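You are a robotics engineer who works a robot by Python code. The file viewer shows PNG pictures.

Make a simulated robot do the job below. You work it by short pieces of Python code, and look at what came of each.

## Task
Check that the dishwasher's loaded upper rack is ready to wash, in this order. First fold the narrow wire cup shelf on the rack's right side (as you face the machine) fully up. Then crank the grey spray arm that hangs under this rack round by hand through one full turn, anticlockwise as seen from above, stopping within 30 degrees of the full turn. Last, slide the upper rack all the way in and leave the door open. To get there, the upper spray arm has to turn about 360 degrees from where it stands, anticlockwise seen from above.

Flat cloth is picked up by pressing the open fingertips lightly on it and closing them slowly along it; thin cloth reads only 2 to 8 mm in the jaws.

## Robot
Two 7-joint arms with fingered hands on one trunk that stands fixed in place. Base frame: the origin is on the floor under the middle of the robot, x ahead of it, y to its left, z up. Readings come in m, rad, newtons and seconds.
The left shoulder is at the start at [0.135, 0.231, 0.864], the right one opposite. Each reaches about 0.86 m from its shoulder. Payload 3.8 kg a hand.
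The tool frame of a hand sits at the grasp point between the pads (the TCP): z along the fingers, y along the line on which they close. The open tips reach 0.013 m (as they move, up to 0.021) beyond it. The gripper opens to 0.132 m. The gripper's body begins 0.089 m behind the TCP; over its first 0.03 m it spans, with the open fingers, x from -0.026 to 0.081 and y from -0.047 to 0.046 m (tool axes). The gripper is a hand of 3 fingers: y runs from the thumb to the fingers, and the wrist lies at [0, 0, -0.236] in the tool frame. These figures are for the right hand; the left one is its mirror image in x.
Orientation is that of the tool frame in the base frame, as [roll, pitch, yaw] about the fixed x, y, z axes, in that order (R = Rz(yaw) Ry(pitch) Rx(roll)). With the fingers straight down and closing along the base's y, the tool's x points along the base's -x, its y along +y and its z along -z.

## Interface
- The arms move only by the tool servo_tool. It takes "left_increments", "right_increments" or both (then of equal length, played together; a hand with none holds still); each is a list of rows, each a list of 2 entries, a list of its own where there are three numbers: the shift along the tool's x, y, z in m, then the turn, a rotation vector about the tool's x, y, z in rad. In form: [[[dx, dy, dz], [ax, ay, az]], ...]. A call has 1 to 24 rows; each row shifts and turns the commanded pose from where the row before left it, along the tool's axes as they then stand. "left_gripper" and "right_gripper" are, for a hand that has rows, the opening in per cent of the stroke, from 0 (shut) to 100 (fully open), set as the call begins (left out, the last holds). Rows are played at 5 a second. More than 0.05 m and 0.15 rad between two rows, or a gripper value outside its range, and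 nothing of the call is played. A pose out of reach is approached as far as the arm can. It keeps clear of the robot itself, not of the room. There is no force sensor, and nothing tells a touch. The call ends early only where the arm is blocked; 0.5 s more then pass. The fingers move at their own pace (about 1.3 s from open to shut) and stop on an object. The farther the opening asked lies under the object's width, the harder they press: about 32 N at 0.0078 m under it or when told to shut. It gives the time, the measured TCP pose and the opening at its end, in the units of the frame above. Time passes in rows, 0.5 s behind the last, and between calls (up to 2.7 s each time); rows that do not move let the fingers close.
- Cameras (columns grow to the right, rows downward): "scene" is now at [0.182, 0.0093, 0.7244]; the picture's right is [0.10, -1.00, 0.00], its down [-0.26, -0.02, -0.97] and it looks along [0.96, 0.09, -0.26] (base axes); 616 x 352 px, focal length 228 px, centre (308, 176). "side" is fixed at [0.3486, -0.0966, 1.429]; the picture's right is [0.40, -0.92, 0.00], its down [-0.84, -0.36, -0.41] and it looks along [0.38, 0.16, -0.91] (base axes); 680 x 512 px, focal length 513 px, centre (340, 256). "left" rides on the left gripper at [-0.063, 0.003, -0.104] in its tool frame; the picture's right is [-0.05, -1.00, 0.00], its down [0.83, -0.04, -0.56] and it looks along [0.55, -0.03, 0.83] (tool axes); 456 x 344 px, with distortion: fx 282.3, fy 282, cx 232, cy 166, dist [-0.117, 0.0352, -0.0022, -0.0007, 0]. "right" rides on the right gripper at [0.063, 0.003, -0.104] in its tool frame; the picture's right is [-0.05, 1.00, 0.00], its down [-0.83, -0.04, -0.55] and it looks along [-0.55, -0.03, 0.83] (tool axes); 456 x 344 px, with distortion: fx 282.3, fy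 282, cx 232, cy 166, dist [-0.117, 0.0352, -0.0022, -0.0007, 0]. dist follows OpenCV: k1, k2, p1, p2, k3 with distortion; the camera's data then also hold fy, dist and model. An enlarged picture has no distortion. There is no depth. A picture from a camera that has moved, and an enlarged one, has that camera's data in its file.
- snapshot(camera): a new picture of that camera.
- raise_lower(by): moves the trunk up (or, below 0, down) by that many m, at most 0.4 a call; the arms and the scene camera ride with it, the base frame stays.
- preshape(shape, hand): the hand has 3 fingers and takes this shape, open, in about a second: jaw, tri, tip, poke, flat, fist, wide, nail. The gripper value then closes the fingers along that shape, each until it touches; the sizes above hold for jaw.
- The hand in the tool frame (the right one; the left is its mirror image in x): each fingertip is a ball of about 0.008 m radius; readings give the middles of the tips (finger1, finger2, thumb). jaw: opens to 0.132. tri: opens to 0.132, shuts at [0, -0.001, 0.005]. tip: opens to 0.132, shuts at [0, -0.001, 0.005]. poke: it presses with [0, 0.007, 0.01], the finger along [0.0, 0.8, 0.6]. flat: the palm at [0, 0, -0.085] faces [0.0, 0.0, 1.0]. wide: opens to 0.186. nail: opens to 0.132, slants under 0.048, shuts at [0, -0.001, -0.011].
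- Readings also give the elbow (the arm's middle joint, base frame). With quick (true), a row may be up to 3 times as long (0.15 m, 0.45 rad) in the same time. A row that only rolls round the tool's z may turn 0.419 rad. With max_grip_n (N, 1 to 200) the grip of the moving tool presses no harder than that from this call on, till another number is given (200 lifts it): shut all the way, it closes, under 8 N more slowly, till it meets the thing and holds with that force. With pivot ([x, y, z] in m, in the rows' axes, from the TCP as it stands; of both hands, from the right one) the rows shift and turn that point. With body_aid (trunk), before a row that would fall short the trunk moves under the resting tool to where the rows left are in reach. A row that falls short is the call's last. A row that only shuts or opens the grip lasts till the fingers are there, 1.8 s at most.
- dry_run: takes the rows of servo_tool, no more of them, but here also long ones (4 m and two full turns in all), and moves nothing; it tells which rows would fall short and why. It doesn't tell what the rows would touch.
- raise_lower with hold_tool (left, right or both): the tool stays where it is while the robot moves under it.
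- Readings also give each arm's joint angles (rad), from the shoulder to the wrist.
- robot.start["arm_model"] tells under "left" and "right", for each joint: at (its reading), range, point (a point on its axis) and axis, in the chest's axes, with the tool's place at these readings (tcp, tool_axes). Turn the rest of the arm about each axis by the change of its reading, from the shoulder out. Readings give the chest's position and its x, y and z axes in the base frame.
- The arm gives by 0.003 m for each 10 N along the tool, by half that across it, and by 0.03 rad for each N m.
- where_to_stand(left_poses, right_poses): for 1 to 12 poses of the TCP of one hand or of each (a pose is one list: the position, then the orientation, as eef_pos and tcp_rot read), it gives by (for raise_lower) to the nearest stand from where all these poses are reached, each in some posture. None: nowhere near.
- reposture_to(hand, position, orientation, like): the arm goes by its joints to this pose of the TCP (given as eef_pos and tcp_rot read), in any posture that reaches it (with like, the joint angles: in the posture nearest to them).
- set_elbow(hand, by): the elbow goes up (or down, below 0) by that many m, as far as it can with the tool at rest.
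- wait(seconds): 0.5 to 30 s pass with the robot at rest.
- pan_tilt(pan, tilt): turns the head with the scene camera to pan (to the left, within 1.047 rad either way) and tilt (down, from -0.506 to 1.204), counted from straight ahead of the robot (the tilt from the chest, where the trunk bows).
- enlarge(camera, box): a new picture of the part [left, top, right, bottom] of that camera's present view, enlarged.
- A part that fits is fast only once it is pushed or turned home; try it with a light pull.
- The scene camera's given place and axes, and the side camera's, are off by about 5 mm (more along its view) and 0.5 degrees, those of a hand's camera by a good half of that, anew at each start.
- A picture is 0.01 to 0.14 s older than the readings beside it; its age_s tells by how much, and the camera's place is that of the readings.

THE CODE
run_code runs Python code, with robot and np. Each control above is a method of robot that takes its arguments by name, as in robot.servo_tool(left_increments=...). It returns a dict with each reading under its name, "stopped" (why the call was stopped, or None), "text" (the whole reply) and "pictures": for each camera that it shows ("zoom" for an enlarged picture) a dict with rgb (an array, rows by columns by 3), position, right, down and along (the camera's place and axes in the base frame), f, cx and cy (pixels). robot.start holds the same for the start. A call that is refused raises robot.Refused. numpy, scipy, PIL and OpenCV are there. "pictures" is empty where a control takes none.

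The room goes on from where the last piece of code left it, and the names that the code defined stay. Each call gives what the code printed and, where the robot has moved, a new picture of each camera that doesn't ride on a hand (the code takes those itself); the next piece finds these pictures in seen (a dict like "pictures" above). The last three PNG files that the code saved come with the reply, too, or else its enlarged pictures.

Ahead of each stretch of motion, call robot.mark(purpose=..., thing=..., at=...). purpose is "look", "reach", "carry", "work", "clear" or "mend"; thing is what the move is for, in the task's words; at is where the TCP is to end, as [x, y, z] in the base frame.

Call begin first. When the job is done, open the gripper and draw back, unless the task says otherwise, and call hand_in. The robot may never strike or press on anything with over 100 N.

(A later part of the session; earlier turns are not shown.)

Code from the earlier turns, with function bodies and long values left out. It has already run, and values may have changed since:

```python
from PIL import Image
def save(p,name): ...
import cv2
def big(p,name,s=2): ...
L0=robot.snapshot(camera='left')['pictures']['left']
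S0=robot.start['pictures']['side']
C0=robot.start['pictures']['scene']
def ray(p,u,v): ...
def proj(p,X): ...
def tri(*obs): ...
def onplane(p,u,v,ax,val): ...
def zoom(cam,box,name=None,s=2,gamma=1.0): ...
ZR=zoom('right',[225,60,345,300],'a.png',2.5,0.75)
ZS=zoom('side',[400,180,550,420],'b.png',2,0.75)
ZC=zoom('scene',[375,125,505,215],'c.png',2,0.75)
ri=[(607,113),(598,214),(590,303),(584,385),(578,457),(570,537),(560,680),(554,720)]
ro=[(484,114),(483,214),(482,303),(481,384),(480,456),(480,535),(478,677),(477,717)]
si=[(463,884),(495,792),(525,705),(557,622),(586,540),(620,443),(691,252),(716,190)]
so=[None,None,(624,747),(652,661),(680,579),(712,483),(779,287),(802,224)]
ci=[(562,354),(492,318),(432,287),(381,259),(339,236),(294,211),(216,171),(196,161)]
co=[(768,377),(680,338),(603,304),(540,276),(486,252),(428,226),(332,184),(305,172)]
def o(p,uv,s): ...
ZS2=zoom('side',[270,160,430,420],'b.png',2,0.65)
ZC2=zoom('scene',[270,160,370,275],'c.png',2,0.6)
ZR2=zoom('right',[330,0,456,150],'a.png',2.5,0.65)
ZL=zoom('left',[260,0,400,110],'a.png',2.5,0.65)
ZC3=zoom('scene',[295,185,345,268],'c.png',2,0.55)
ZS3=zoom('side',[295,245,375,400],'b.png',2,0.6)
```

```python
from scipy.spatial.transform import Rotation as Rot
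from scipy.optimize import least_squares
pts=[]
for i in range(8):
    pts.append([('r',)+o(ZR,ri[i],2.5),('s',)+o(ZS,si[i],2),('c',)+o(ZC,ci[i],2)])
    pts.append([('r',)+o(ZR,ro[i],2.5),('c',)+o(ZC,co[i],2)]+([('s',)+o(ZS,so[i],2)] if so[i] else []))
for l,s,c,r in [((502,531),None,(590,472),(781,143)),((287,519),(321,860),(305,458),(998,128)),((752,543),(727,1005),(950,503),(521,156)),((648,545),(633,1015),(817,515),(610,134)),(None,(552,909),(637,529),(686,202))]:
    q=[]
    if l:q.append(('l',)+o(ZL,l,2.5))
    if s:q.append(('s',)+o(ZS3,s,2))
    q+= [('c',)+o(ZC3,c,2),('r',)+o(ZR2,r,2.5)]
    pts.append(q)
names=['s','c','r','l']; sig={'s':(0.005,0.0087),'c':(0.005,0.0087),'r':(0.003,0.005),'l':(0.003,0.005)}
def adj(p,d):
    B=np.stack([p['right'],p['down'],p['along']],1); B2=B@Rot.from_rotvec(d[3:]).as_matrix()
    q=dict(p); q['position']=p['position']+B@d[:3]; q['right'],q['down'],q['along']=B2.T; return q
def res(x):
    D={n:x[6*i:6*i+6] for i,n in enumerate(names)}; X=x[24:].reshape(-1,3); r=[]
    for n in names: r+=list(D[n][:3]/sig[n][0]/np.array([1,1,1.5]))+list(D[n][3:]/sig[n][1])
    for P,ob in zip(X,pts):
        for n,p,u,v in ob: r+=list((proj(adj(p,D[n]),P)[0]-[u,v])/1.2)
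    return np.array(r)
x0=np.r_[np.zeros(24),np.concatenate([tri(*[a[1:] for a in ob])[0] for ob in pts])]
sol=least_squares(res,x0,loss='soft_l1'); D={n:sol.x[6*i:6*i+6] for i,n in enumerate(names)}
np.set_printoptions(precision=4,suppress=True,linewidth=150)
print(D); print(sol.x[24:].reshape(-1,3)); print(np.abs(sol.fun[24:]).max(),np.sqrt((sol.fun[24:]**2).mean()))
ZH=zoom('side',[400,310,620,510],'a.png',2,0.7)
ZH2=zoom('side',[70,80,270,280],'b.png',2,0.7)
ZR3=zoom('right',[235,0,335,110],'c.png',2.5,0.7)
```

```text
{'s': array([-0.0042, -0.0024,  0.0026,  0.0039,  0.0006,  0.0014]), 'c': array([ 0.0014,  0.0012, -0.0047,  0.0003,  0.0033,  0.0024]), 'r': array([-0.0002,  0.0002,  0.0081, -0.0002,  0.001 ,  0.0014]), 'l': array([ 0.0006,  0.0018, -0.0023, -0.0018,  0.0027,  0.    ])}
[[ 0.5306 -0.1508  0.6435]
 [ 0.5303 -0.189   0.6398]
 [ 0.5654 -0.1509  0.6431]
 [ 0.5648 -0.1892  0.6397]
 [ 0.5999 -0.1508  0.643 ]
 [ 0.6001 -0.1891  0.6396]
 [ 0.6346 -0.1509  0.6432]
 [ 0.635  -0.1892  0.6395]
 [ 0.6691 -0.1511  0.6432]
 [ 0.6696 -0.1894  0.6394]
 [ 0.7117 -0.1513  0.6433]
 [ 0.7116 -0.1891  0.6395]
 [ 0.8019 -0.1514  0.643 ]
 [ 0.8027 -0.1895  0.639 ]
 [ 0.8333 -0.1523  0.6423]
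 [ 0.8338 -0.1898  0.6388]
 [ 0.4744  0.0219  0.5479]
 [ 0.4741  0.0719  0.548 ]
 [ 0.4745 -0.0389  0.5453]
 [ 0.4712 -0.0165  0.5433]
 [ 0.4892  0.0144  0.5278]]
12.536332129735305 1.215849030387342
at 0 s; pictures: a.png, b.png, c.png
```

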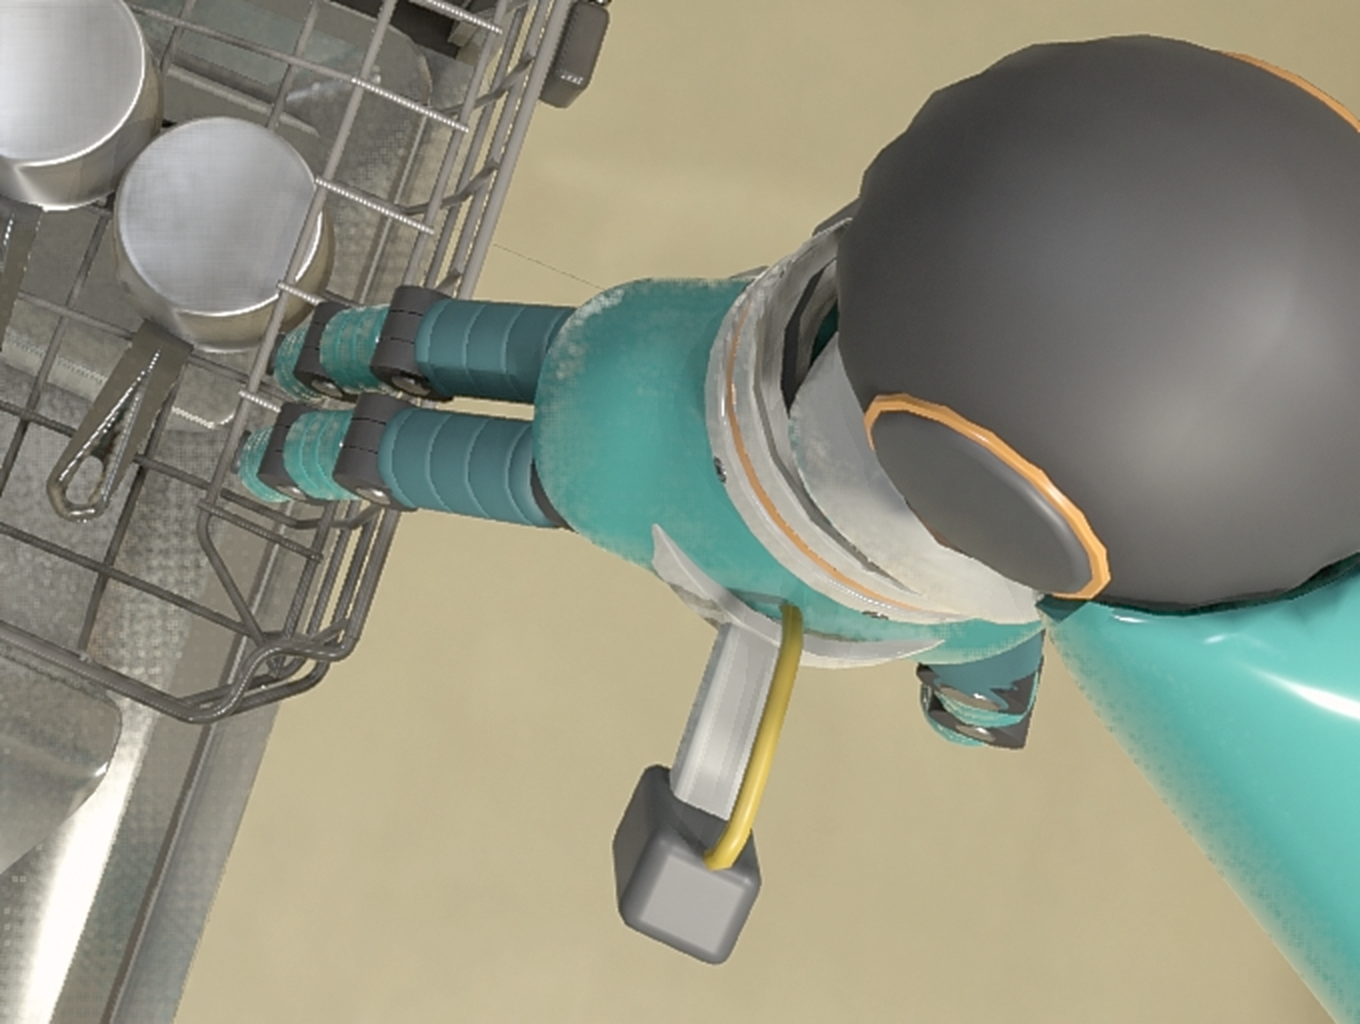

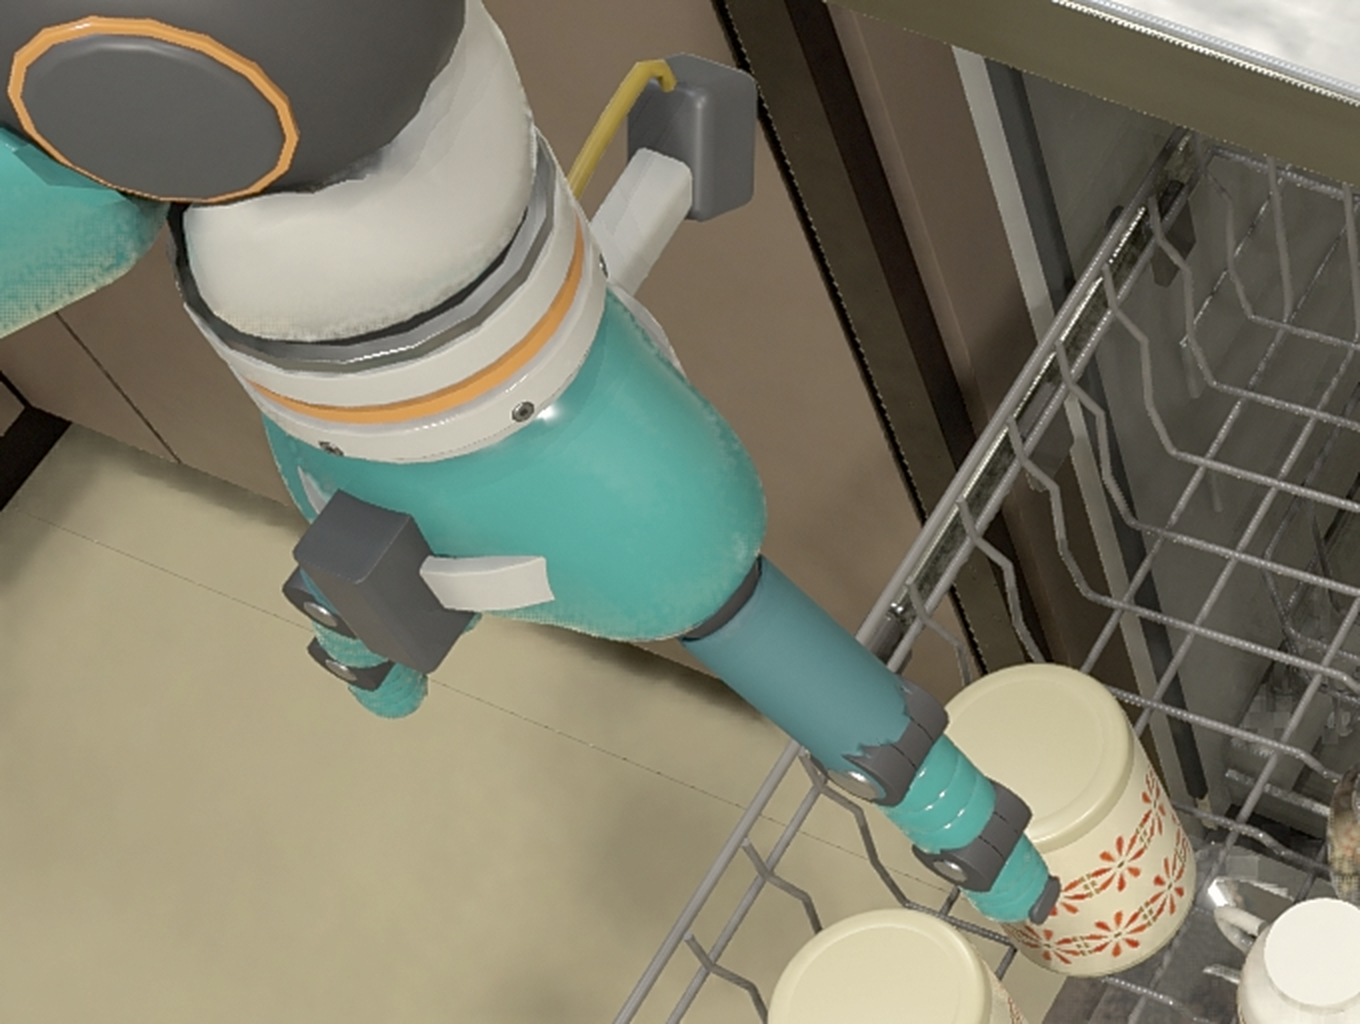

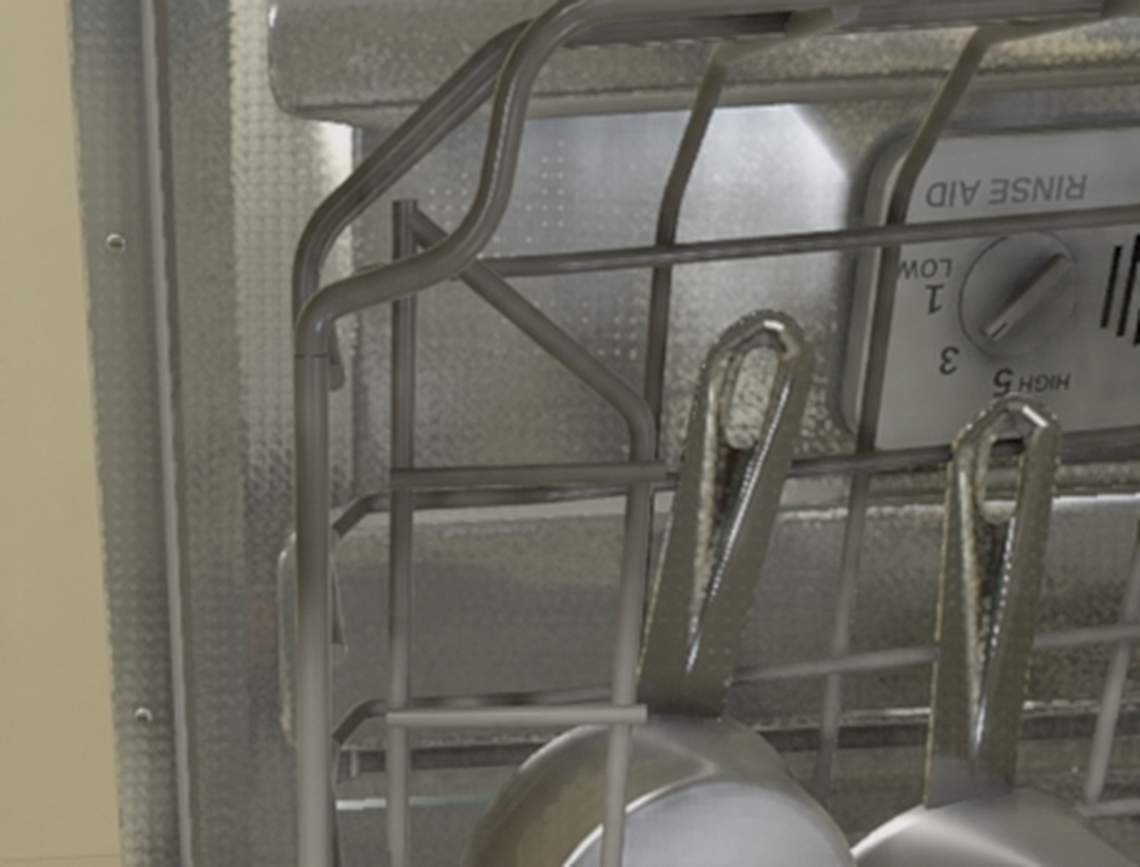

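```python
X=sol.x[24:].reshape(-1,3)
for P,ob in zip(X,pts):
    print(P,[(n,(proj(adj(p,D[n]),P)[0]-[u,v]).round(1).tolist()) for n,p,u,v in ob])
```

```text
[ 0.5306 -0.1508  0.6435] [('r', [-0.2, -0.4]), ('s', [-0.6, -1.3]), ('c', [0.4, 0.0])]
[ 0.5303 -0.189   0.6398] [('r', [-0.1, -0.1]), ('c', [-0.1, -0.0])]
[ 0.5654 -0.1509  0.6431] [('r', [-0.1, -0.1]), ('s', [-0.2, -0.2]), ('c', [0.1, -0.0])]
[ 0.5648 -0.1892  0.6397] [('r', [-0.3, -0.2]), ('c', [-0.1, -0.1])]
[ 0.5999 -0.1508  0.643 ] [('r', [0.4, 0.1]), ('s', [0.1, -0.0]), ('c', [0.1, 0.1])]
[ 0.6001 -0.1891  0.6396] [('r', [-0.1, 0.5]), ('c', [-0.1, 0.0]), ('s', [-0.1, 0.4])]
[ 0.6346 -0.1509  0.6432] [('r', [0.1, -0.2]), ('s', [-0.5, -0.7]), ('c', [0.6, 0.1])]
[ 0.635  -0.1892  0.6395] [('r', [-0.1, 0.2]), ('c', [-0.5, -0.1]), ('s', [0.4, 0.7])]
[ 0.6691 -0.1511  0.6432] [('r', [0.0, 0.0]), ('s', [-0.2, -0.2]), ('c', [0.2, 0.0])]
[ 0.6696 -0.1894  0.6394] [('r', [-0.1, 0.1]), ('c', [-0.5, -0.1]), ('s', [0.5, 0.6])]
[ 0.7117 -0.1513  0.6433] [('r', [0.6, 0.0]), ('s', [0.3, 0.1]), ('c', [0.0, 0.1])]
[ 0.7116 -0.1891  0.6395] [('r', [-0.0, -0.2]), ('c', [-0.4, -0.1]), ('s', [0.5, 0.2])]
[ 0.8019 -0.1514  0.643 ] [('r', [-0.0, -0.5]), ('s', [-0.5, -0.7]), ('c', [0.6, -0.0])]
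[ 0.8027 -0.1895  0.639 ] [('r', [-0.1, -0.4]), ('c', [-0.5, -0.2]), ('s', [0.5, 0.2])]
[ 0.8333 -0.1523  0.6423] [('r', [0.2, -0.0]), ('s', [-0.7, -0.6]), ('c', [1.0, 0.2])]
[ 0.8338 -0.1898  0.6388] [('r', [-0.1, 0.1]), ('c', [-0.1, 0.0]), ('s', [0.1, 0.2])]
[0.4744 0.0219 0.5479] [('l', [-1.0, -0.4]), ('c', [0.7, -0.1]), ('r', [0.2, -0.3])]
[0.4741 0.0719 0.548 ] [('l', [-0.3, 0.4]), ('s', [1.2, -0.1]), ('c', [-0.3, 0.0]), ('r', [0.1, 0.1])]
[ 0.4745 -0.0389  0.5453] [('l', [0.2, -0.8]), ('s', [-4.5, 15.0]), ('c', [-0.2, -0.5]), ('r', [-1.6, 0.4])]
[ 0.4712 -0.0165  0.5433] [('l', [1.5, 1.1]), ('s', [-0.3, -1.3]), ('c', [0.0, 0.7]), ('r', [0.5, 0.4])]
[0.4892 0.0144 0.5278] [('s', [1.0, 0.3]), ('c', [-0.4, 0.0]), ('r', [0.3, 0.1])]
at 0 s; pictures: none, as the robot has not moved
```

```python
pts[18]=[a for a in pts[18] if a[0]!='s']
sol=least_squares(res,sol.x,loss='soft_l1'); D={n:sol.x[6*i:6*i+6] for i,n in enumerate(names)}
print(D)
def A(p,n): return adj(p,D[n])
def oo(p,n,uv,s): return (A(p,n),uv[0]/s,uv[1]/s)
print('rim seam',tri(oo(ZR3,'r',(312,355),2.5),oo(ZC,'c',(1045,350),2)))
print('hinge front end',tri(oo(ZR3,'r',(404,203),2.5),oo(ZC,'c',(993,497),2)))
print('shelf corner',tri(oo(ZR3,'r',(641,412),2.5),oo(ZH,'s',(203,525),2)))
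print('w0 in',tri(oo(ZR3,'r',(664,471),2.5),oo(ZH,'s',(197,504),2)))
print('inner long wire at w1',tri(oo(ZR3,'r',(622,714),2.5),oo(ZH,'s',(252,400),2)))
print('cup R top centre',tri(oo(ZR,'r',(626,220),2.5),oo(ZS,'s',(444,734),2),oo(ZC,'c',(332,473),2)))
print('cup L top centre',tri(oo(ZR,'r',(793,265),2.5),oo(ZS,'s',(298,608),2),oo(ZC2,'c',(876,153),2)))
print('bowl top centre',tri(oo(ZR,'r',(706,504),2.5),oo(ZS,'s',(457,377),2),oo(ZC2,'c',(902,32),2)))
print('handle R tip',tri(oo(ZR3,'r',(772,315),2.5),oo(ZH,'s',(72,517),2)))
def line2(axis,*obs):
    k=[i for i in range(3) if i!=axis];Am=[];b=[]
    for p,u,v in obs:
        o_,d=ray(p,u,v);n=np.array([-d[k[1]],d[k[0]]]);n/=np.linalg.norm(n);Am.append(n);b.append(n@o_[k])
    return np.linalg.lstsq(np.array(Am),np.array(b),rcond=None)[0]
print('front top wire (x,z)',line2(1,oo(ZC3,'c',(600,50),2),oo(ZL,'l',(600,851),2.5)))
print('front wires', [line2(1,oo(ZC2,'c',(600,a),2),oo(ZL,'l',(600,b),2.5)) for a,b in [(88,851),(190,795),(303,743)]])
print('hub',tri(oo(ZS3,'s',(730,195),2),oo(ZC3,'c',(535,85),2)))
print('machine top front right',tri(oo(S0,'s',(588,196),1),oo(C0,'c',(439,62),1)),'left',tri(oo(S0,'s',(191,62),1),oo(C0,'c',(200,68),1)))
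print('dial',tri(oo(ZR2,'r',(375,247),2.5),oo(ZS3,'s',(555,870),2)))
print('door front left corner', tri(oo(S0,'s',(138,468),1),oo(L0,'l',(352,224),2)))
print('jar top', tri(oo(ZS2,'s',(123,455),2),oo(C0,'c',(200,159),1)))
print('tip top',tri(oo(ZS3,'s',(530,966),2),oo(ZC3,'c',(628,590),2)), 'tip bottom',tri(oo(ZR2,'r',(695,128),2.5),oo(ZC3,'c',(628,632),2)))
```

```text
{'s': array([-0.0044, -0.0017,  0.002 ,  0.0051,  0.0004,  0.0003]), 'c': array([ 0.0016,  0.0014, -0.0048,  0.0006,  0.0019,  0.0038]), 'r': array([-0.0001,  0.0006,  0.0074,  0.0003,  0.0008,  0.001 ]), 'l': array([ 0.0005,  0.0018, -0.0017, -0.0019,  0.0018,  0.001 ])}
rim seam (array([ 0.4762, -0.2004,  0.6576]), [0.0004, 0.0004])
hinge front end (array([ 0.4614, -0.1869,  0.6374]), [0.0002, 0.0002])
shelf corner (array([ 0.4905, -0.1539,  0.6393]), [0.0015, 0.0015])
w0 in (array([ 0.4966, -0.1503,  0.641 ]), [0.0, 0.0])
inner long wire at w1 (array([ 0.5299, -0.1547,  0.6453]), [0.0, 0.0])
cup R top centre (array([ 0.59  , -0.1294,  0.5997]), [0.0012, 0.001, 0.0004])
cup L top centre (array([ 0.6173, -0.0589,  0.591 ]), [0.001, 0.0009, 0.0006])
bowl top centre (array([ 0.7295, -0.0833,  0.6072]), [0.0007, 0.0005, 0.0004])
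handle R tip (array([ 0.4885, -0.1205,  0.5772]), [0.0006, 0.0006])
front top wire (x,z) [0.4322 0.6383]
front wires [array([0.4392, 0.6566]), array([0.4428, 0.6346]), array([0.4452, 0.6092])]
hub (array([0.6893, 0.0502, 0.5409]), [0.0003, 0.0003])
machine top front right (array([ 0.8032, -0.2504,  0.8472]), [0.0001, 0.0001]) left (array([0.8002, 0.3499, 0.8455]), [0.0004, 0.0004])
dial (array([0.5516, 0.0586, 0.2021]), [0.0017, 0.0017])
door front left corner (array([0.2106, 0.3481, 0.1689]), [0.0003, 0.0003])
jar top (array([0.5579, 0.2351, 0.6497]), [0.0011, 0.0011])
tip top (array([0.4743, 0.0152, 0.5249]), [0.0005, 0.0005]) tip bottom (array([0.4731, 0.0163, 0.5181]), [0.0009, 0.0009])
at 0 s; pictures: none, as the robot has not moved
```

```python
AM=robot.start['arm_model']
def fk(side,q,ch):
    m=AM[side];R=np.eye(3);t=np.zeros(3);P=[];Ax=[]
    for i in range(7):
        p=np.array(m['point'][i]);a=np.array(m['axis'][i]);a=a/np.linalg.norm(a)
        P.append(R@p+t);Ax.append(R@a)
        Ri=Rot.from_rotvec(a*(q[i]-m['at'][i])).as_matrix()
        t=R@(p-Ri@p)+t;R=R@Ri
    cp,CA=ch;B=np.array(CA).T
    return cp+B@(R@np.array(m['tcp'])+t),B@R@np.array(m['tool_axes']).T,np.array([cp+B@p for p in P])
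def chest(r): return np.array(r['chest position']),np.array(r['chest axes'])
st=robot.start; ch0=chest(st)
for s in ('left','right'): print(fk(s,st[s+'_joint angles'],ch0))
def frame(z,y):
    z=np.array(z,float);z/=np.linalg.norm(z);y=np.array(y,float);y-=z*(y@z);y/=np.linalg.norm(y)
    return np.stack([np.cross(y,z),y,z],1)
def rpy(R): return Rot.from_matrix(R).as_euler('xyz')
def dirv(yaw,pit): 
    a,b=np.radians([yaw,pit]);return np.array([np.cos(a)*np.cos(b),np.sin(a)*np.cos(b),np.sin(b)])
HUB=np.array([0.689,0.050,0.52])
thumbW=np.array([0,-0.103,-0.013])
for side,yaws in (('left',(-10,-25)),('right',(15,35))):
  for yaw in yaws:
    for pit in (5,15,25):
        R=frame(dirv(yaw,pit),[0,0,-1]);ps=[]
        for a in np.radians(np.arange(0,360,45)):
            tip=HUB+0.08*np.array([np.cos(a),np.sin(a),0]);ps.append(list(tip-R@thumbW)+list(rpy(R)))
        r=robot.where_to_stand(**{side+'_poses':ps});print(side,yaw,pit,r['text'])
print(onplane(L0,245,122,2,0.03),onplane(L0,252,168,2,0.3),onplane(L0,252,168,2,0.4))
```

```text
(array([0.5198, 0.1839, 0.9257]), array([[-1.    , -0.0007,  0.0001],
       [-0.0007,  1.    ,  0.0003],
       [-0.0001,  0.0004, -1.    ]]), array([[0.1047, 0.1739, 0.8418],
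       [0.1349, 0.2312, 0.8656],
       [0.1998, 0.2883, 0.9091],
       [0.364 , 0.3976, 1.0225],
       [0.427 , 0.3417, 1.0758],
       [0.5198, 0.1839, 1.1621],
       [0.5197, 0.184 , 1.1071]]))
(array([ 0.4832, -0.2215,  0.8496]), array([[-0.9999, -0.0005,  0.0026],
       [-0.0006,  1.    , -0.0016],
       [-0.0026, -0.0016, -0.9999]]), array([[ 0.1046, -0.1739,  0.8418],
       [ 0.1373, -0.2325,  0.858 ],
       [ 0.1977, -0.3046,  0.8804],
       [ 0.3555, -0.4541,  0.9481],
       [ 0.4116, -0.3899,  0.9999],
       [ 0.4825, -0.2211,  1.086 ],
       [ 0.4827, -0.2212,  1.031 ]]))
left -10 5 by: -0.1
left -10 15 by: -0.1
left -10 25 by: None
left -25 5 by: -0.1
left -25 15 by: -0.1
left -25 25 by: None
right 15 5 by: -0.1
right 15 15 by: None
right 15 25 by: None
right 35 5 by: -0.1
right 35 15 by: None
right 35 25 by: None
[0.1253 0.1124 0.03  ] [0.0942 0.0986 0.3   ] [0.1614 0.1106 0.4   ]
at 0 s; pictures: scene, side
```

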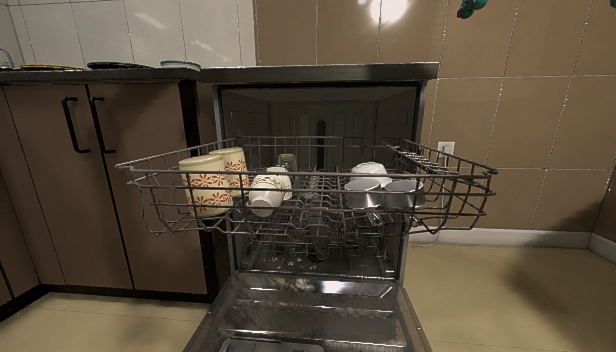

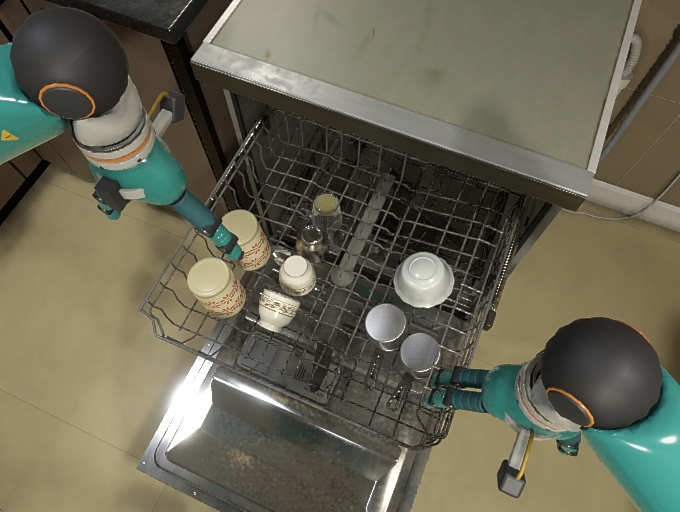

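```python
for uv in [(720,600),(888,745),(975,840),(1028,888)]:
    P=onplane(*oo(ZH2,'s',uv,2),0,0.5195); print('thumb',P[1]-0.1833,0.9242-P[2])
for uv in [(545,475),(368,452),(283,452),(258,465)]:
    P=onplane(*oo(ZH,'s',uv,2),0,0.4838-0.012); print('finger',P[1]+0.2209,0.8485-P[2])
def pose(r,side): return np.array(r[side+'_eef_pos']),Rot.from_euler('xyz',r[side+'_tcp_rot']).as_matrix()
def incs(p0,R0,poses):
    rows=[];p,R=p0,R0
    for p1,R1 in poses:
        rows.append([list(map(float,R.T@(p1-p))),list(map(float,Rot.from_matrix(R.T@R1).as_rotvec()))]);p,R=p1,R1
    return rows
fingJ=np.array([0,0.0736,0.005])
p0,Rr0=pose(st,'right')
for tilt in (30,40,50):
  for fw in (0,15,30):
    R=Rot.from_euler('y',-fw,degrees=True).as_matrix()@Rot.from_euler('x',-tilt,degrees=True).as_matrix()@frame([0,0,-1],[0,1,0])
    ps=[(np.array(t)-R@fingJ,R) for t in ([0.53,-0.13,0.68],[0.53,-0.135,0.62],[0.53,-0.158,0.62],[0.53,-0.18,0.665])]
    r=robot.dry_run(right_increments=incs(p0,Rr0,ps)); print(tilt,fw,R[:,2],r['text'])
print(r.keys())
```

```text
thumb -0.0343 -0.08700000000000008
thumb -0.05979999999999999 -0.0494
thumb -0.07169999999999999 -0.016699999999999937
thumb -0.08089999999999999 -0.0010999999999999899
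finger 0.035800000000000026 -0.08539999999999992
finger 0.06190000000000001 -0.0464
finger 0.0743 -0.015699999999999936
finger 0.07620000000000002 0.006300000000000083
30 0 [ 0.    -0.5   -0.866] every row is in reach
right fingertips at the last pose, as now bent (base frame): [[0.518, -0.18, 0.664], [0.542, -0.18, 0.664], [0.53, -0.308, 0.74]]
30 15 [ 0.2241 -0.5    -0.8365] every row is in reach
right fingertips at the last pose, as now bent (base frame): [[0.518, -0.18, 0.661], [0.541, -0.18, 0.667], [0.51, -0.308, 0.737]]
30 30 [ 0.433 -0.5   -0.75 ] every row is in reach
right fingertips at the last pose, as now bent (base frame): [[0.519, -0.18, 0.658], [0.54, -0.18, 0.67], [0.492, -0.308, 0.73]]
40 0 [ 0.     -0.6428 -0.766 ] every row is in reach
right fingertips at the last pose, as now bent (base frame): [[0.518, -0.18, 0.664], [0.542, -0.18, 0.664], [0.53, -0.293, 0.761]]
40 15 [ 0.1983 -0.6428 -0.7399] every row is in reach
right fingertips at the last pose, as now bent (base frame): [[0.518, -0.18, 0.661], [0.541, -0.18, 0.667], [0.505, -0.293, 0.758]]
40 30 [ 0.383  -0.6428 -0.6634] every row is in reach
right fingertips at the last pose, as now bent (base frame): [[0.519, -0.18, 0.658], [0.54, -0.18, 0.67], [0.481, -0.293, 0.748]]
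50 0 [ 0.     -0.766  -0.6428] every row is in reach
right fingertips at the last pose, as now bent (base frame): [[0.518, -0.18, 0.664], [0.542, -0.18, 0.664], [0.53, -0.275, 0.779]]
50 15 [ 0.1664 -0.766  -0.6209] every row is in reach
right fingertips at the last pose, as now bent (base frame): [[0.518, -0.18, 0.661], [0.541, -0.18, 0.667], [0.5, -0.275, 0.775]]
50 30 [ 0.3214 -0.766  -0.5567] every row is in reach
right fingertips at the last pose, as now bent (base frame): [[0.519, -0.18, 0.658], [0.54, -0.18, 0.67], [0.472, -0.275, 0.764]]
dict_keys(['stopped', 'text', 'every row is in reach', 'right fingertips at the last pose, as now bent (base frame)', 'pictures'])
at 0 s; pictures: scene, side
```

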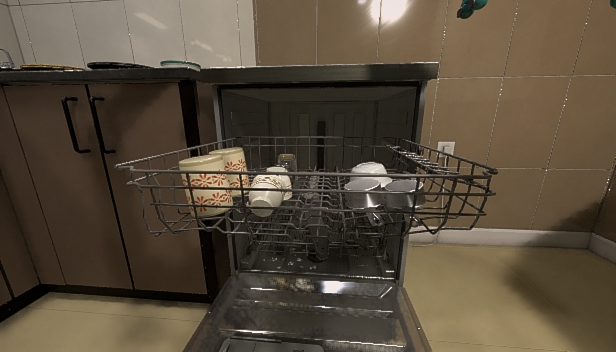

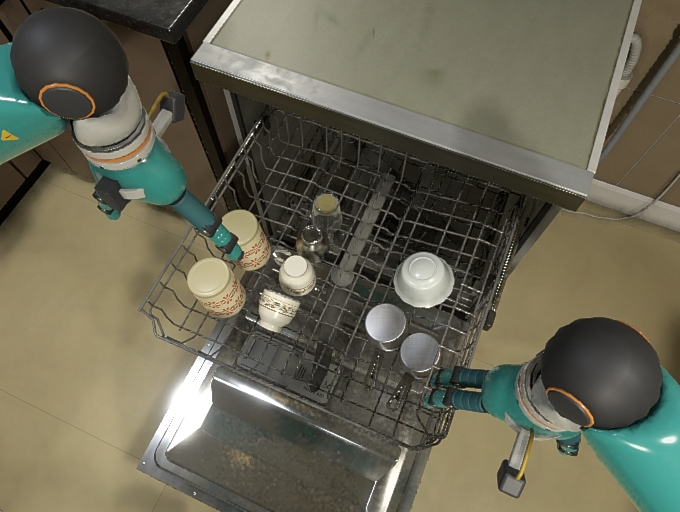

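```python
from scipy.spatial.transform import Slerp
from scipy.interpolate import PchipInterpolator
cur={s:pose(st,s) for s in ('left','right')}   # commanded poses
last=st
def path(keys,n,off=np.zeros(3),ease=True):
    """keys: [(point,R)], point rides at tool offset off; smooth path of n rows"""
    P=np.array([k[0] for k in keys],float);Rs=Rot.from_matrix([k[1] for k in keys])
    d=np.linalg.norm(np.diff(P,axis=0),axis=1)+0.15*(Rs[:-1].inv()*Rs[1:]).magnitude()+1e-6
    s=np.r_[0,np.cumsum(d)]/d.sum();s[-1]=1
    t=np.arange(1,n+1)/n
    if ease:
        v=np.minimum(1,np.minimum((np.arange(n)+0.8)/2.5,(n-np.arange(n)-0.3)/3));t=np.cumsum(v)/v.sum();t[-1]=1
    Pi=PchipInterpolator(s,P)(t);Ri=Slerp(s,Rs)(np.clip(t,0,1)).as_matrix()
    return [(p-R@off,R) for p,R in zip(Pi,Ri)]
def here(side,off=np.zeros(3)): p,R=cur[side];return (p+R@off,R)
def tips(r,side):
    p,R=pose(r,side);return p+np.array(r[side+'_fingertips'])@R.T
def play(dry=False,**kw):
    global last
    a={};
    for s in ('left','right'):
        if s in kw: a[s+'_increments']=incs(*cur[s],kw[s])
    for k in kw:
        if k not in('left','right'): a[k]=kw[k]
    if dry: return robot.dry_run(**a)['text']
    r=robot.servo_tool(**a);last=r
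    for s in ('left','right'):
        if s in kw:
            cur[s]=kw[s][-1];p,R=pose(r,s)
            print(s,'t',r['time'],'stopped',r['stopped'],'pos',p,'err',p-cur[s][0],Rot.from_matrix(cur[s][1].T@R).as_rotvec(),'\n q',r[s+'_joint angles'],'elbow',r[s+'_elbow'],'\n tips',tips(r,s).round(4).tolist())
    return r
RS=Rot.from_euler('x',-45,degrees=True).as_matrix()@frame([0,0,-1],[0,1,0])
XS=0.5306
ps=path([here('right',fingJ),([XS,-0.126,0.68],RS),([XS,-0.131,0.628],RS)],14,fingJ)
print(play(dry=True,right=ps))
robot.mark(purpose='reach',thing='cup shelf',at=list(map(float,ps[-1][0])))
r=play(right=ps)
print(r['chest position'],r['left_eef_pos'])
ZC=zoom('scene',[375,125,505,215],'c.png',2,0.75)
ZR=zoom('right',[200,30,456,230],'a.png',2.5,0.75)
```

```text
every row is in reach
right fingertips at the last pose, as now bent (base frame): [[0.519, -0.131, 0.627], [0.543, -0.131, 0.627], [0.531, -0.236, 0.733]]
right t 3.3 stopped None pos [ 0.5307 -0.181   0.6834] err [ 0.0001 -0.0015 -0.0002] [ 0.0022 -0.0003  0.004 ] 
 q [2.642, 0.771, -1.927, 1.717, 1.754, -1.899, -0.223] elbow [0.4371, -0.2714, 0.9674] 
 tips [[0.5191, -0.1331, 0.6275], [0.543, -0.1323, 0.6278], [0.5306, -0.2367, 0.7335]]
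[0.0905, 0.0001, 0.8508] [0.5195, 0.1833, 0.9243]
at 3 s; pictures: scene, side, c.png, a.png
```

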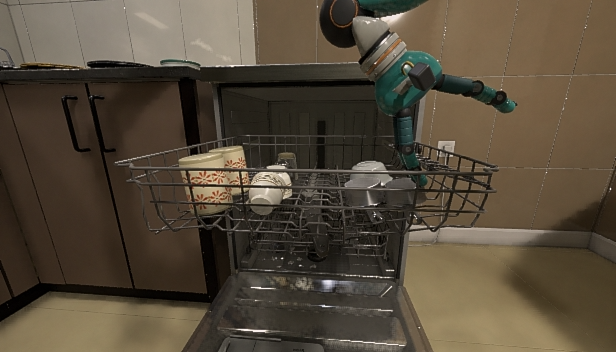

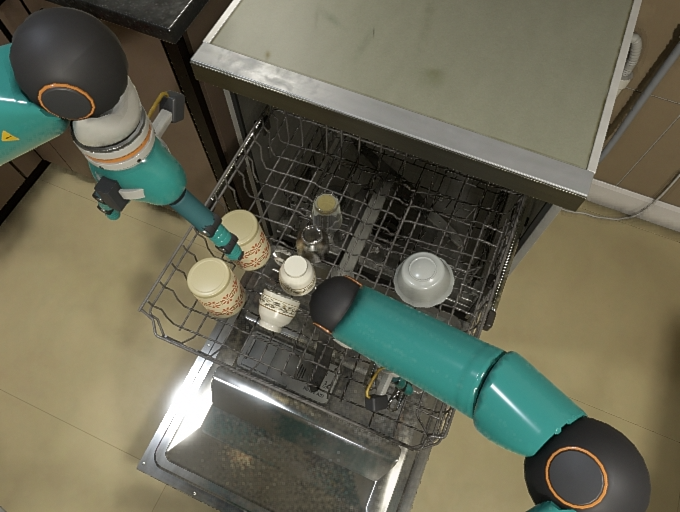

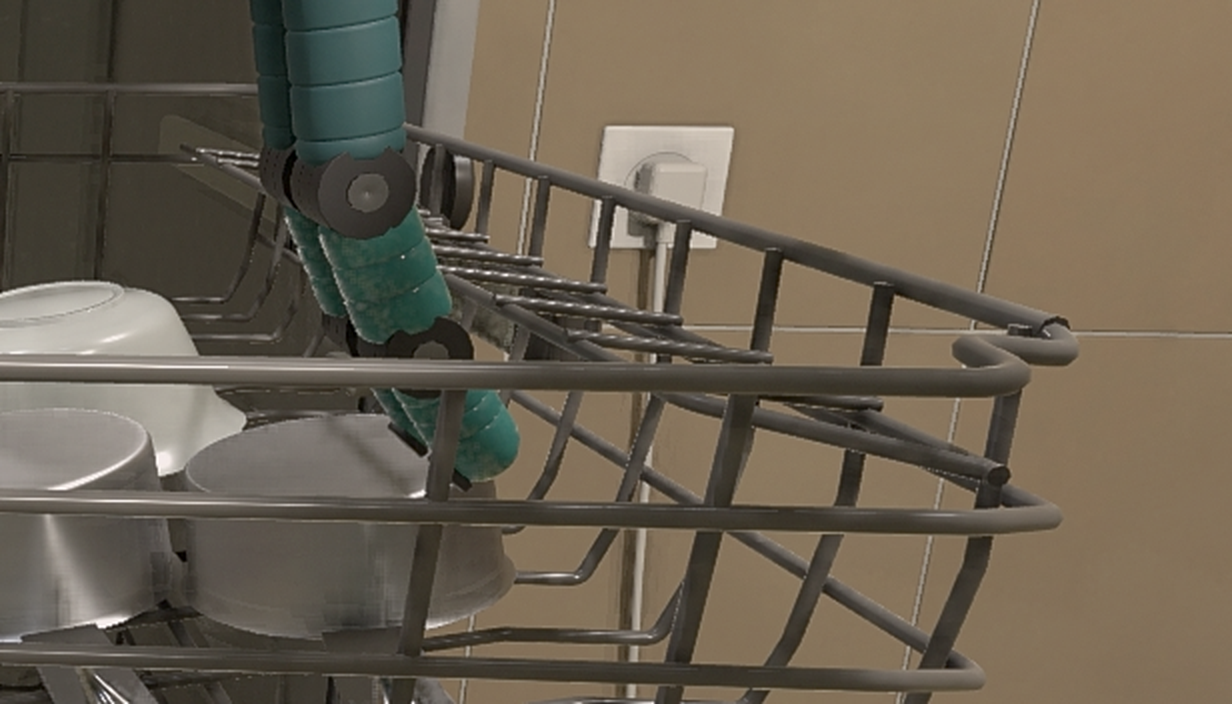

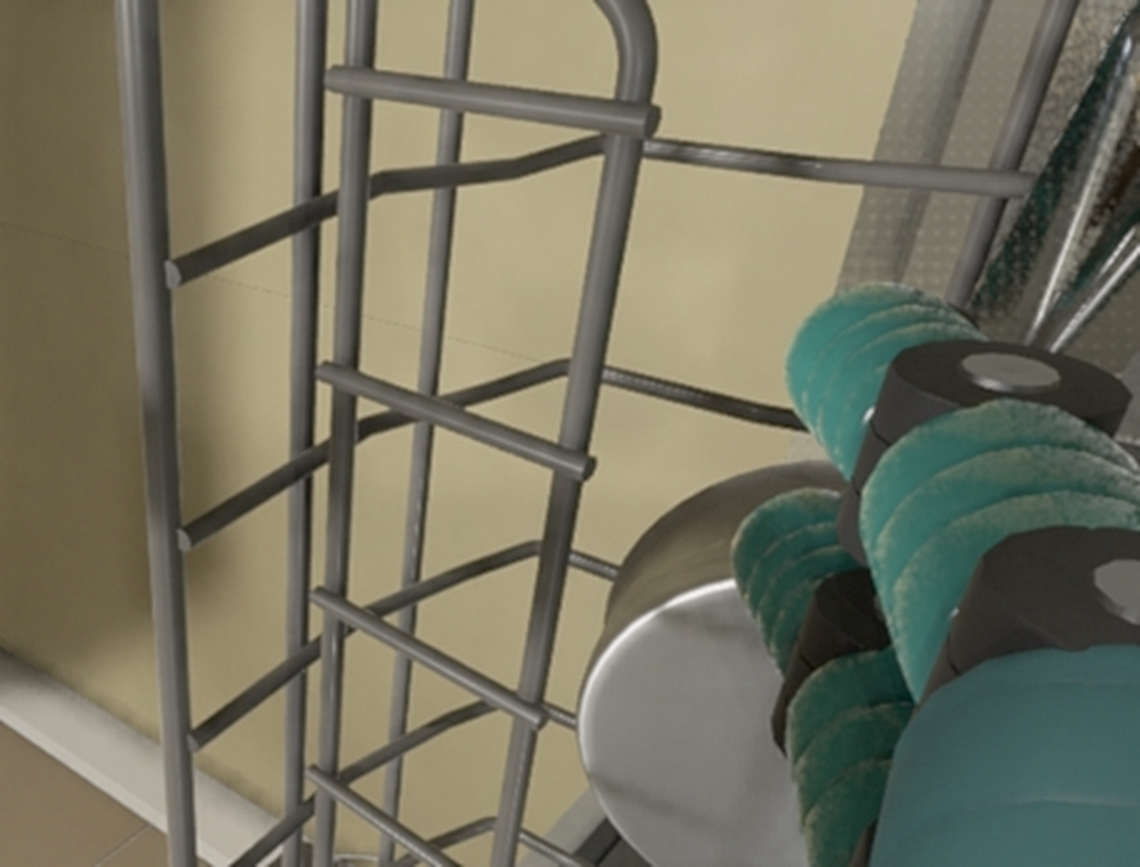

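```python
T=tips(last,'right')
print(proj(A(ZC,'c'),T[:2])*2, proj(A(ZR,'r'),T[:2])*2.5, proj(ZR,T[:2])*2.5)
print('w1 in',tri(oo(ZR,'r',(589,467),2.5),oo(ZC,'c',(569,337),2)),'w1 out',tri(oo(ZR,'r',(320,372),2.5),oo(ZC,'c',(773,359),2)))
print('tip1',tri(oo(ZR,'r',(868,360),2.5),oo(ZC,'c',(484,447),2)))
print('inner wire',line2(0,oo(ZR,'r',(563,500),2.5),oo(ZC,'c',(610,361),2)),'hinge',line2(0,oo(ZR,'r',(342,420),2.5),oo(ZC,'c',(998,475),2)),'rim',line2(0,oo(ZR,'r',(157,420),2.5),oo(ZC,'c',(830,258),2)))
```

```text
[[486.4115 427.3617]
 [436.3627 393.7397]] [[877.309  355.2101]
 [818.3308 564.2298]] [[832.5428 375.3537]
 [781.0206 570.7603]]
w1 in (array([ 0.5321, -0.1524,  0.6426]), [0.0008, 0.0008]) w1 out (array([ 0.5322, -0.1909,  0.6392]), [0.0011, 0.0011])
tip1 (array([ 0.5216, -0.1344,  0.6228]), [0.0003, 0.0003])
inner wire [-0.1569  0.6393] hinge [-0.1913  0.6352] rim [-0.2062  0.6558]
at 3 s; pictures: none, as the robot has not moved
```

```python
keys=[here('right',fingJ)]+[([XS,y,z],RS) for y,z in [(-0.144,0.623),(-0.154,0.626),(-0.156,0.639),(-0.160,0.651),(-0.1665,0.660),(-0.172,0.665)]]
ps=path(keys,13,fingJ)
robot.mark(purpose='work',thing='cup shelf',at=list(map(float,ps[-1][0])))
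r=play(right=ps)
ZC=zoom('scene',[395,125,505,205],'c.png',2,0.75)
ZR=zoom('right',[200,30,456,230],'a.png',2.5,0.75)
```

```text
right t 6.2 stopped None pos [ 0.5326 -0.2218  0.7204] err [ 0.002  -0.0013 -0.0002] [-0.0008  0.0018  0.0032] 
 q [2.702, 0.909, -1.932, 1.794, 1.737, -1.936, -0.293] elbow [0.4231, -0.3104, 0.9923] 
 tips [[0.5204, -0.1738, 0.6662], [0.5446, -0.1734, 0.6655], [0.5325, -0.2776, 0.7703]]
at 6 s; pictures: scene, side, c.png, a.png
```

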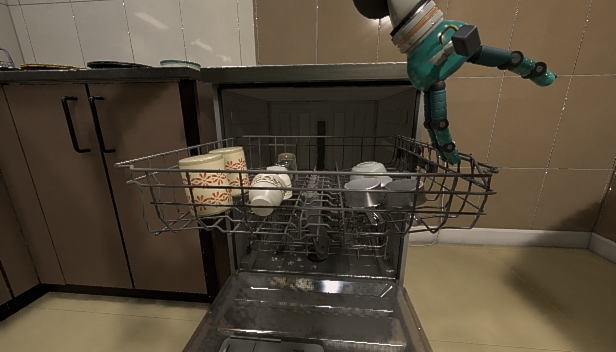

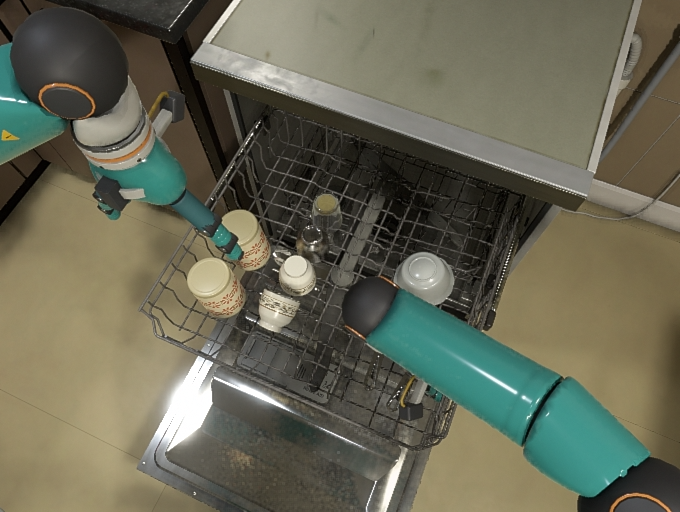

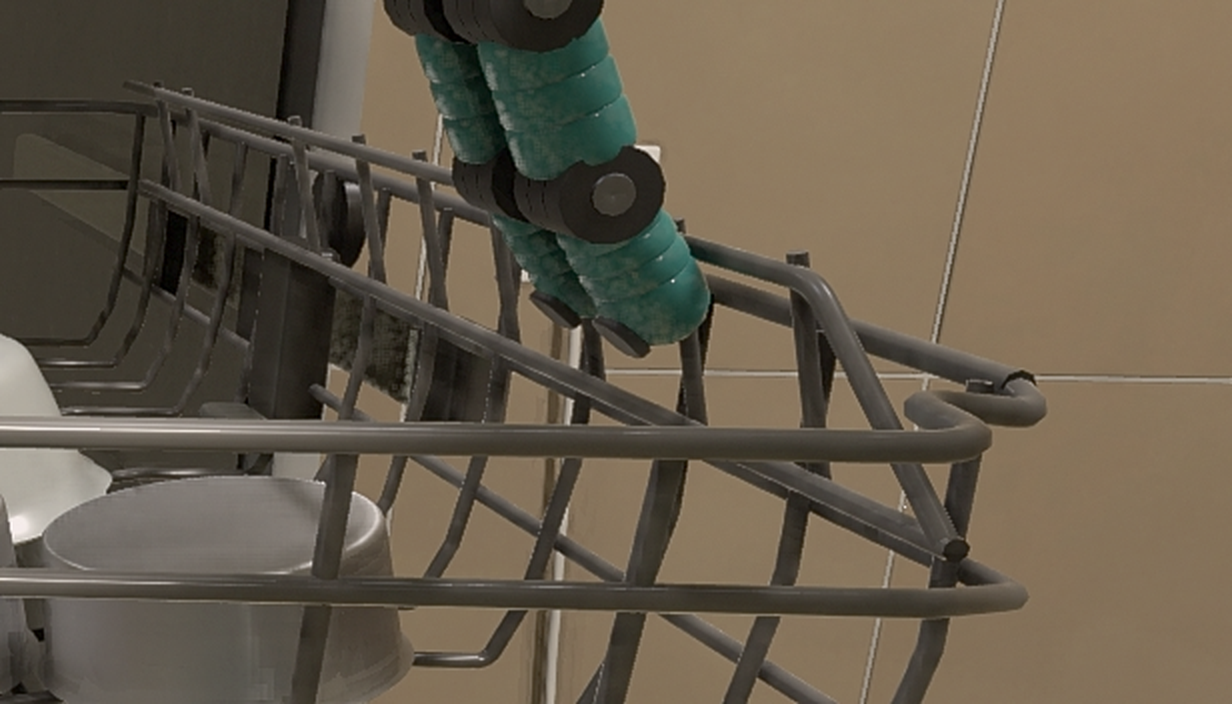

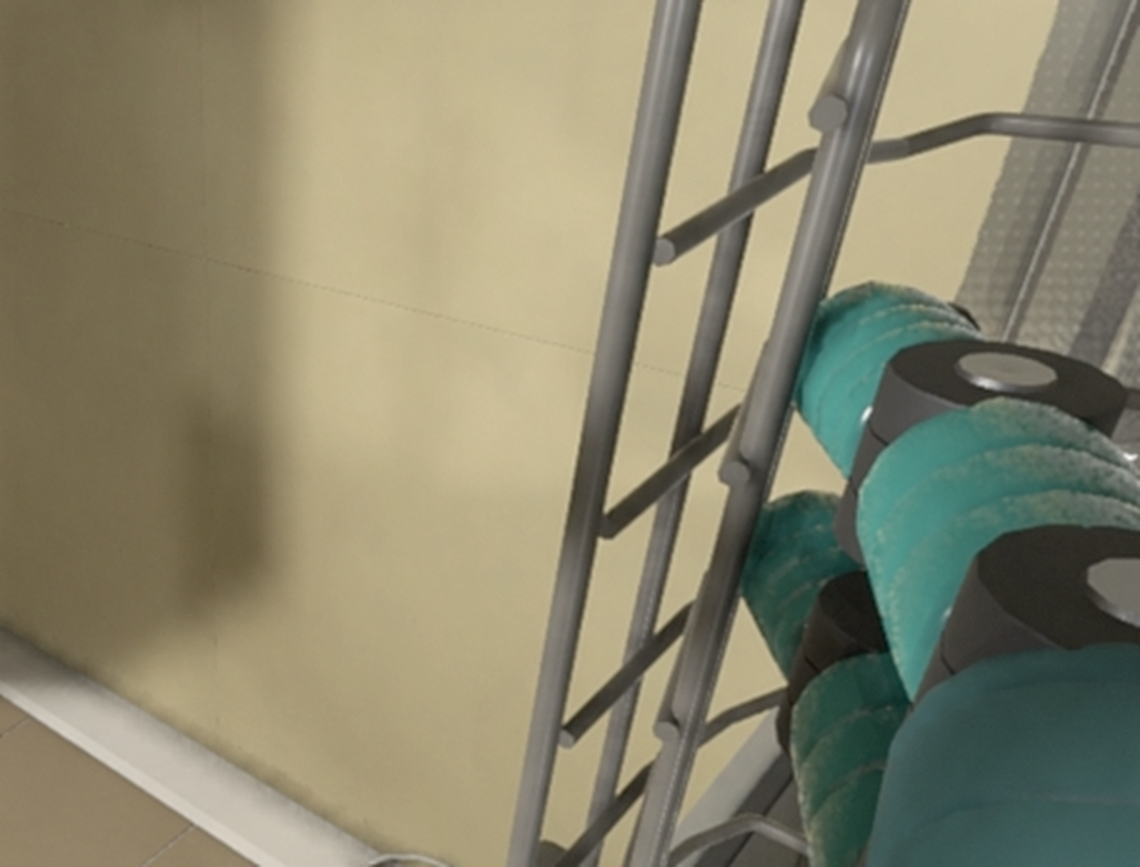

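```python
def shelf_ang(z,top,bot,x=0.4975):
    a=onplane(*oo(z,'c',top,2),0,x);b=onplane(*oo(z,'c',bot,2),0,x);print(a,b,np.degrees(np.arctan2(a[2]-b[2],a[1]-b[1])))
shelf_ang(ZC,(797,258),(820,475))
ps=path([here('right',fingJ),([XS,-0.178,0.666],RS)],3,fingJ)
robot.mark(purpose='work',thing='cup shelf',at=list(map(float,ps[-1][0])))
r=play(right=ps); print(r['right_fingertips'],r['right_opening'])
ZC=zoom('scene',[395,125,505,205],'c.png',2,0.75)
ZR=zoom('right',[200,30,456,230],'a.png',2.5,0.75)
```

```text
[ 0.4975 -0.1802  0.6719] [ 0.4975 -0.1893  0.638 ] 74.97394866023608
right t 7.2 stopped None pos [ 0.5309 -0.2265  0.7216] err [0.0003 0.     0.    ] [-0.0008  0.0018  0.0032] 
 q [2.704, 0.927, -1.934, 1.805, 1.73, -1.936, -0.298] elbow [0.4183, -0.3192, 0.9886] 
 tips [[0.519, -0.1786, 0.6655], [0.5431, -0.1775, 0.6635], [0.5308, -0.2823, 0.7715]]
[[0.0121, 0.0735, 0.0059], [-0.012, 0.0758, 0.0065], [-0.0002, -0.0748, 0.0041]] 0.132
at 7 s; pictures: scene, side, c.png, a.png
```

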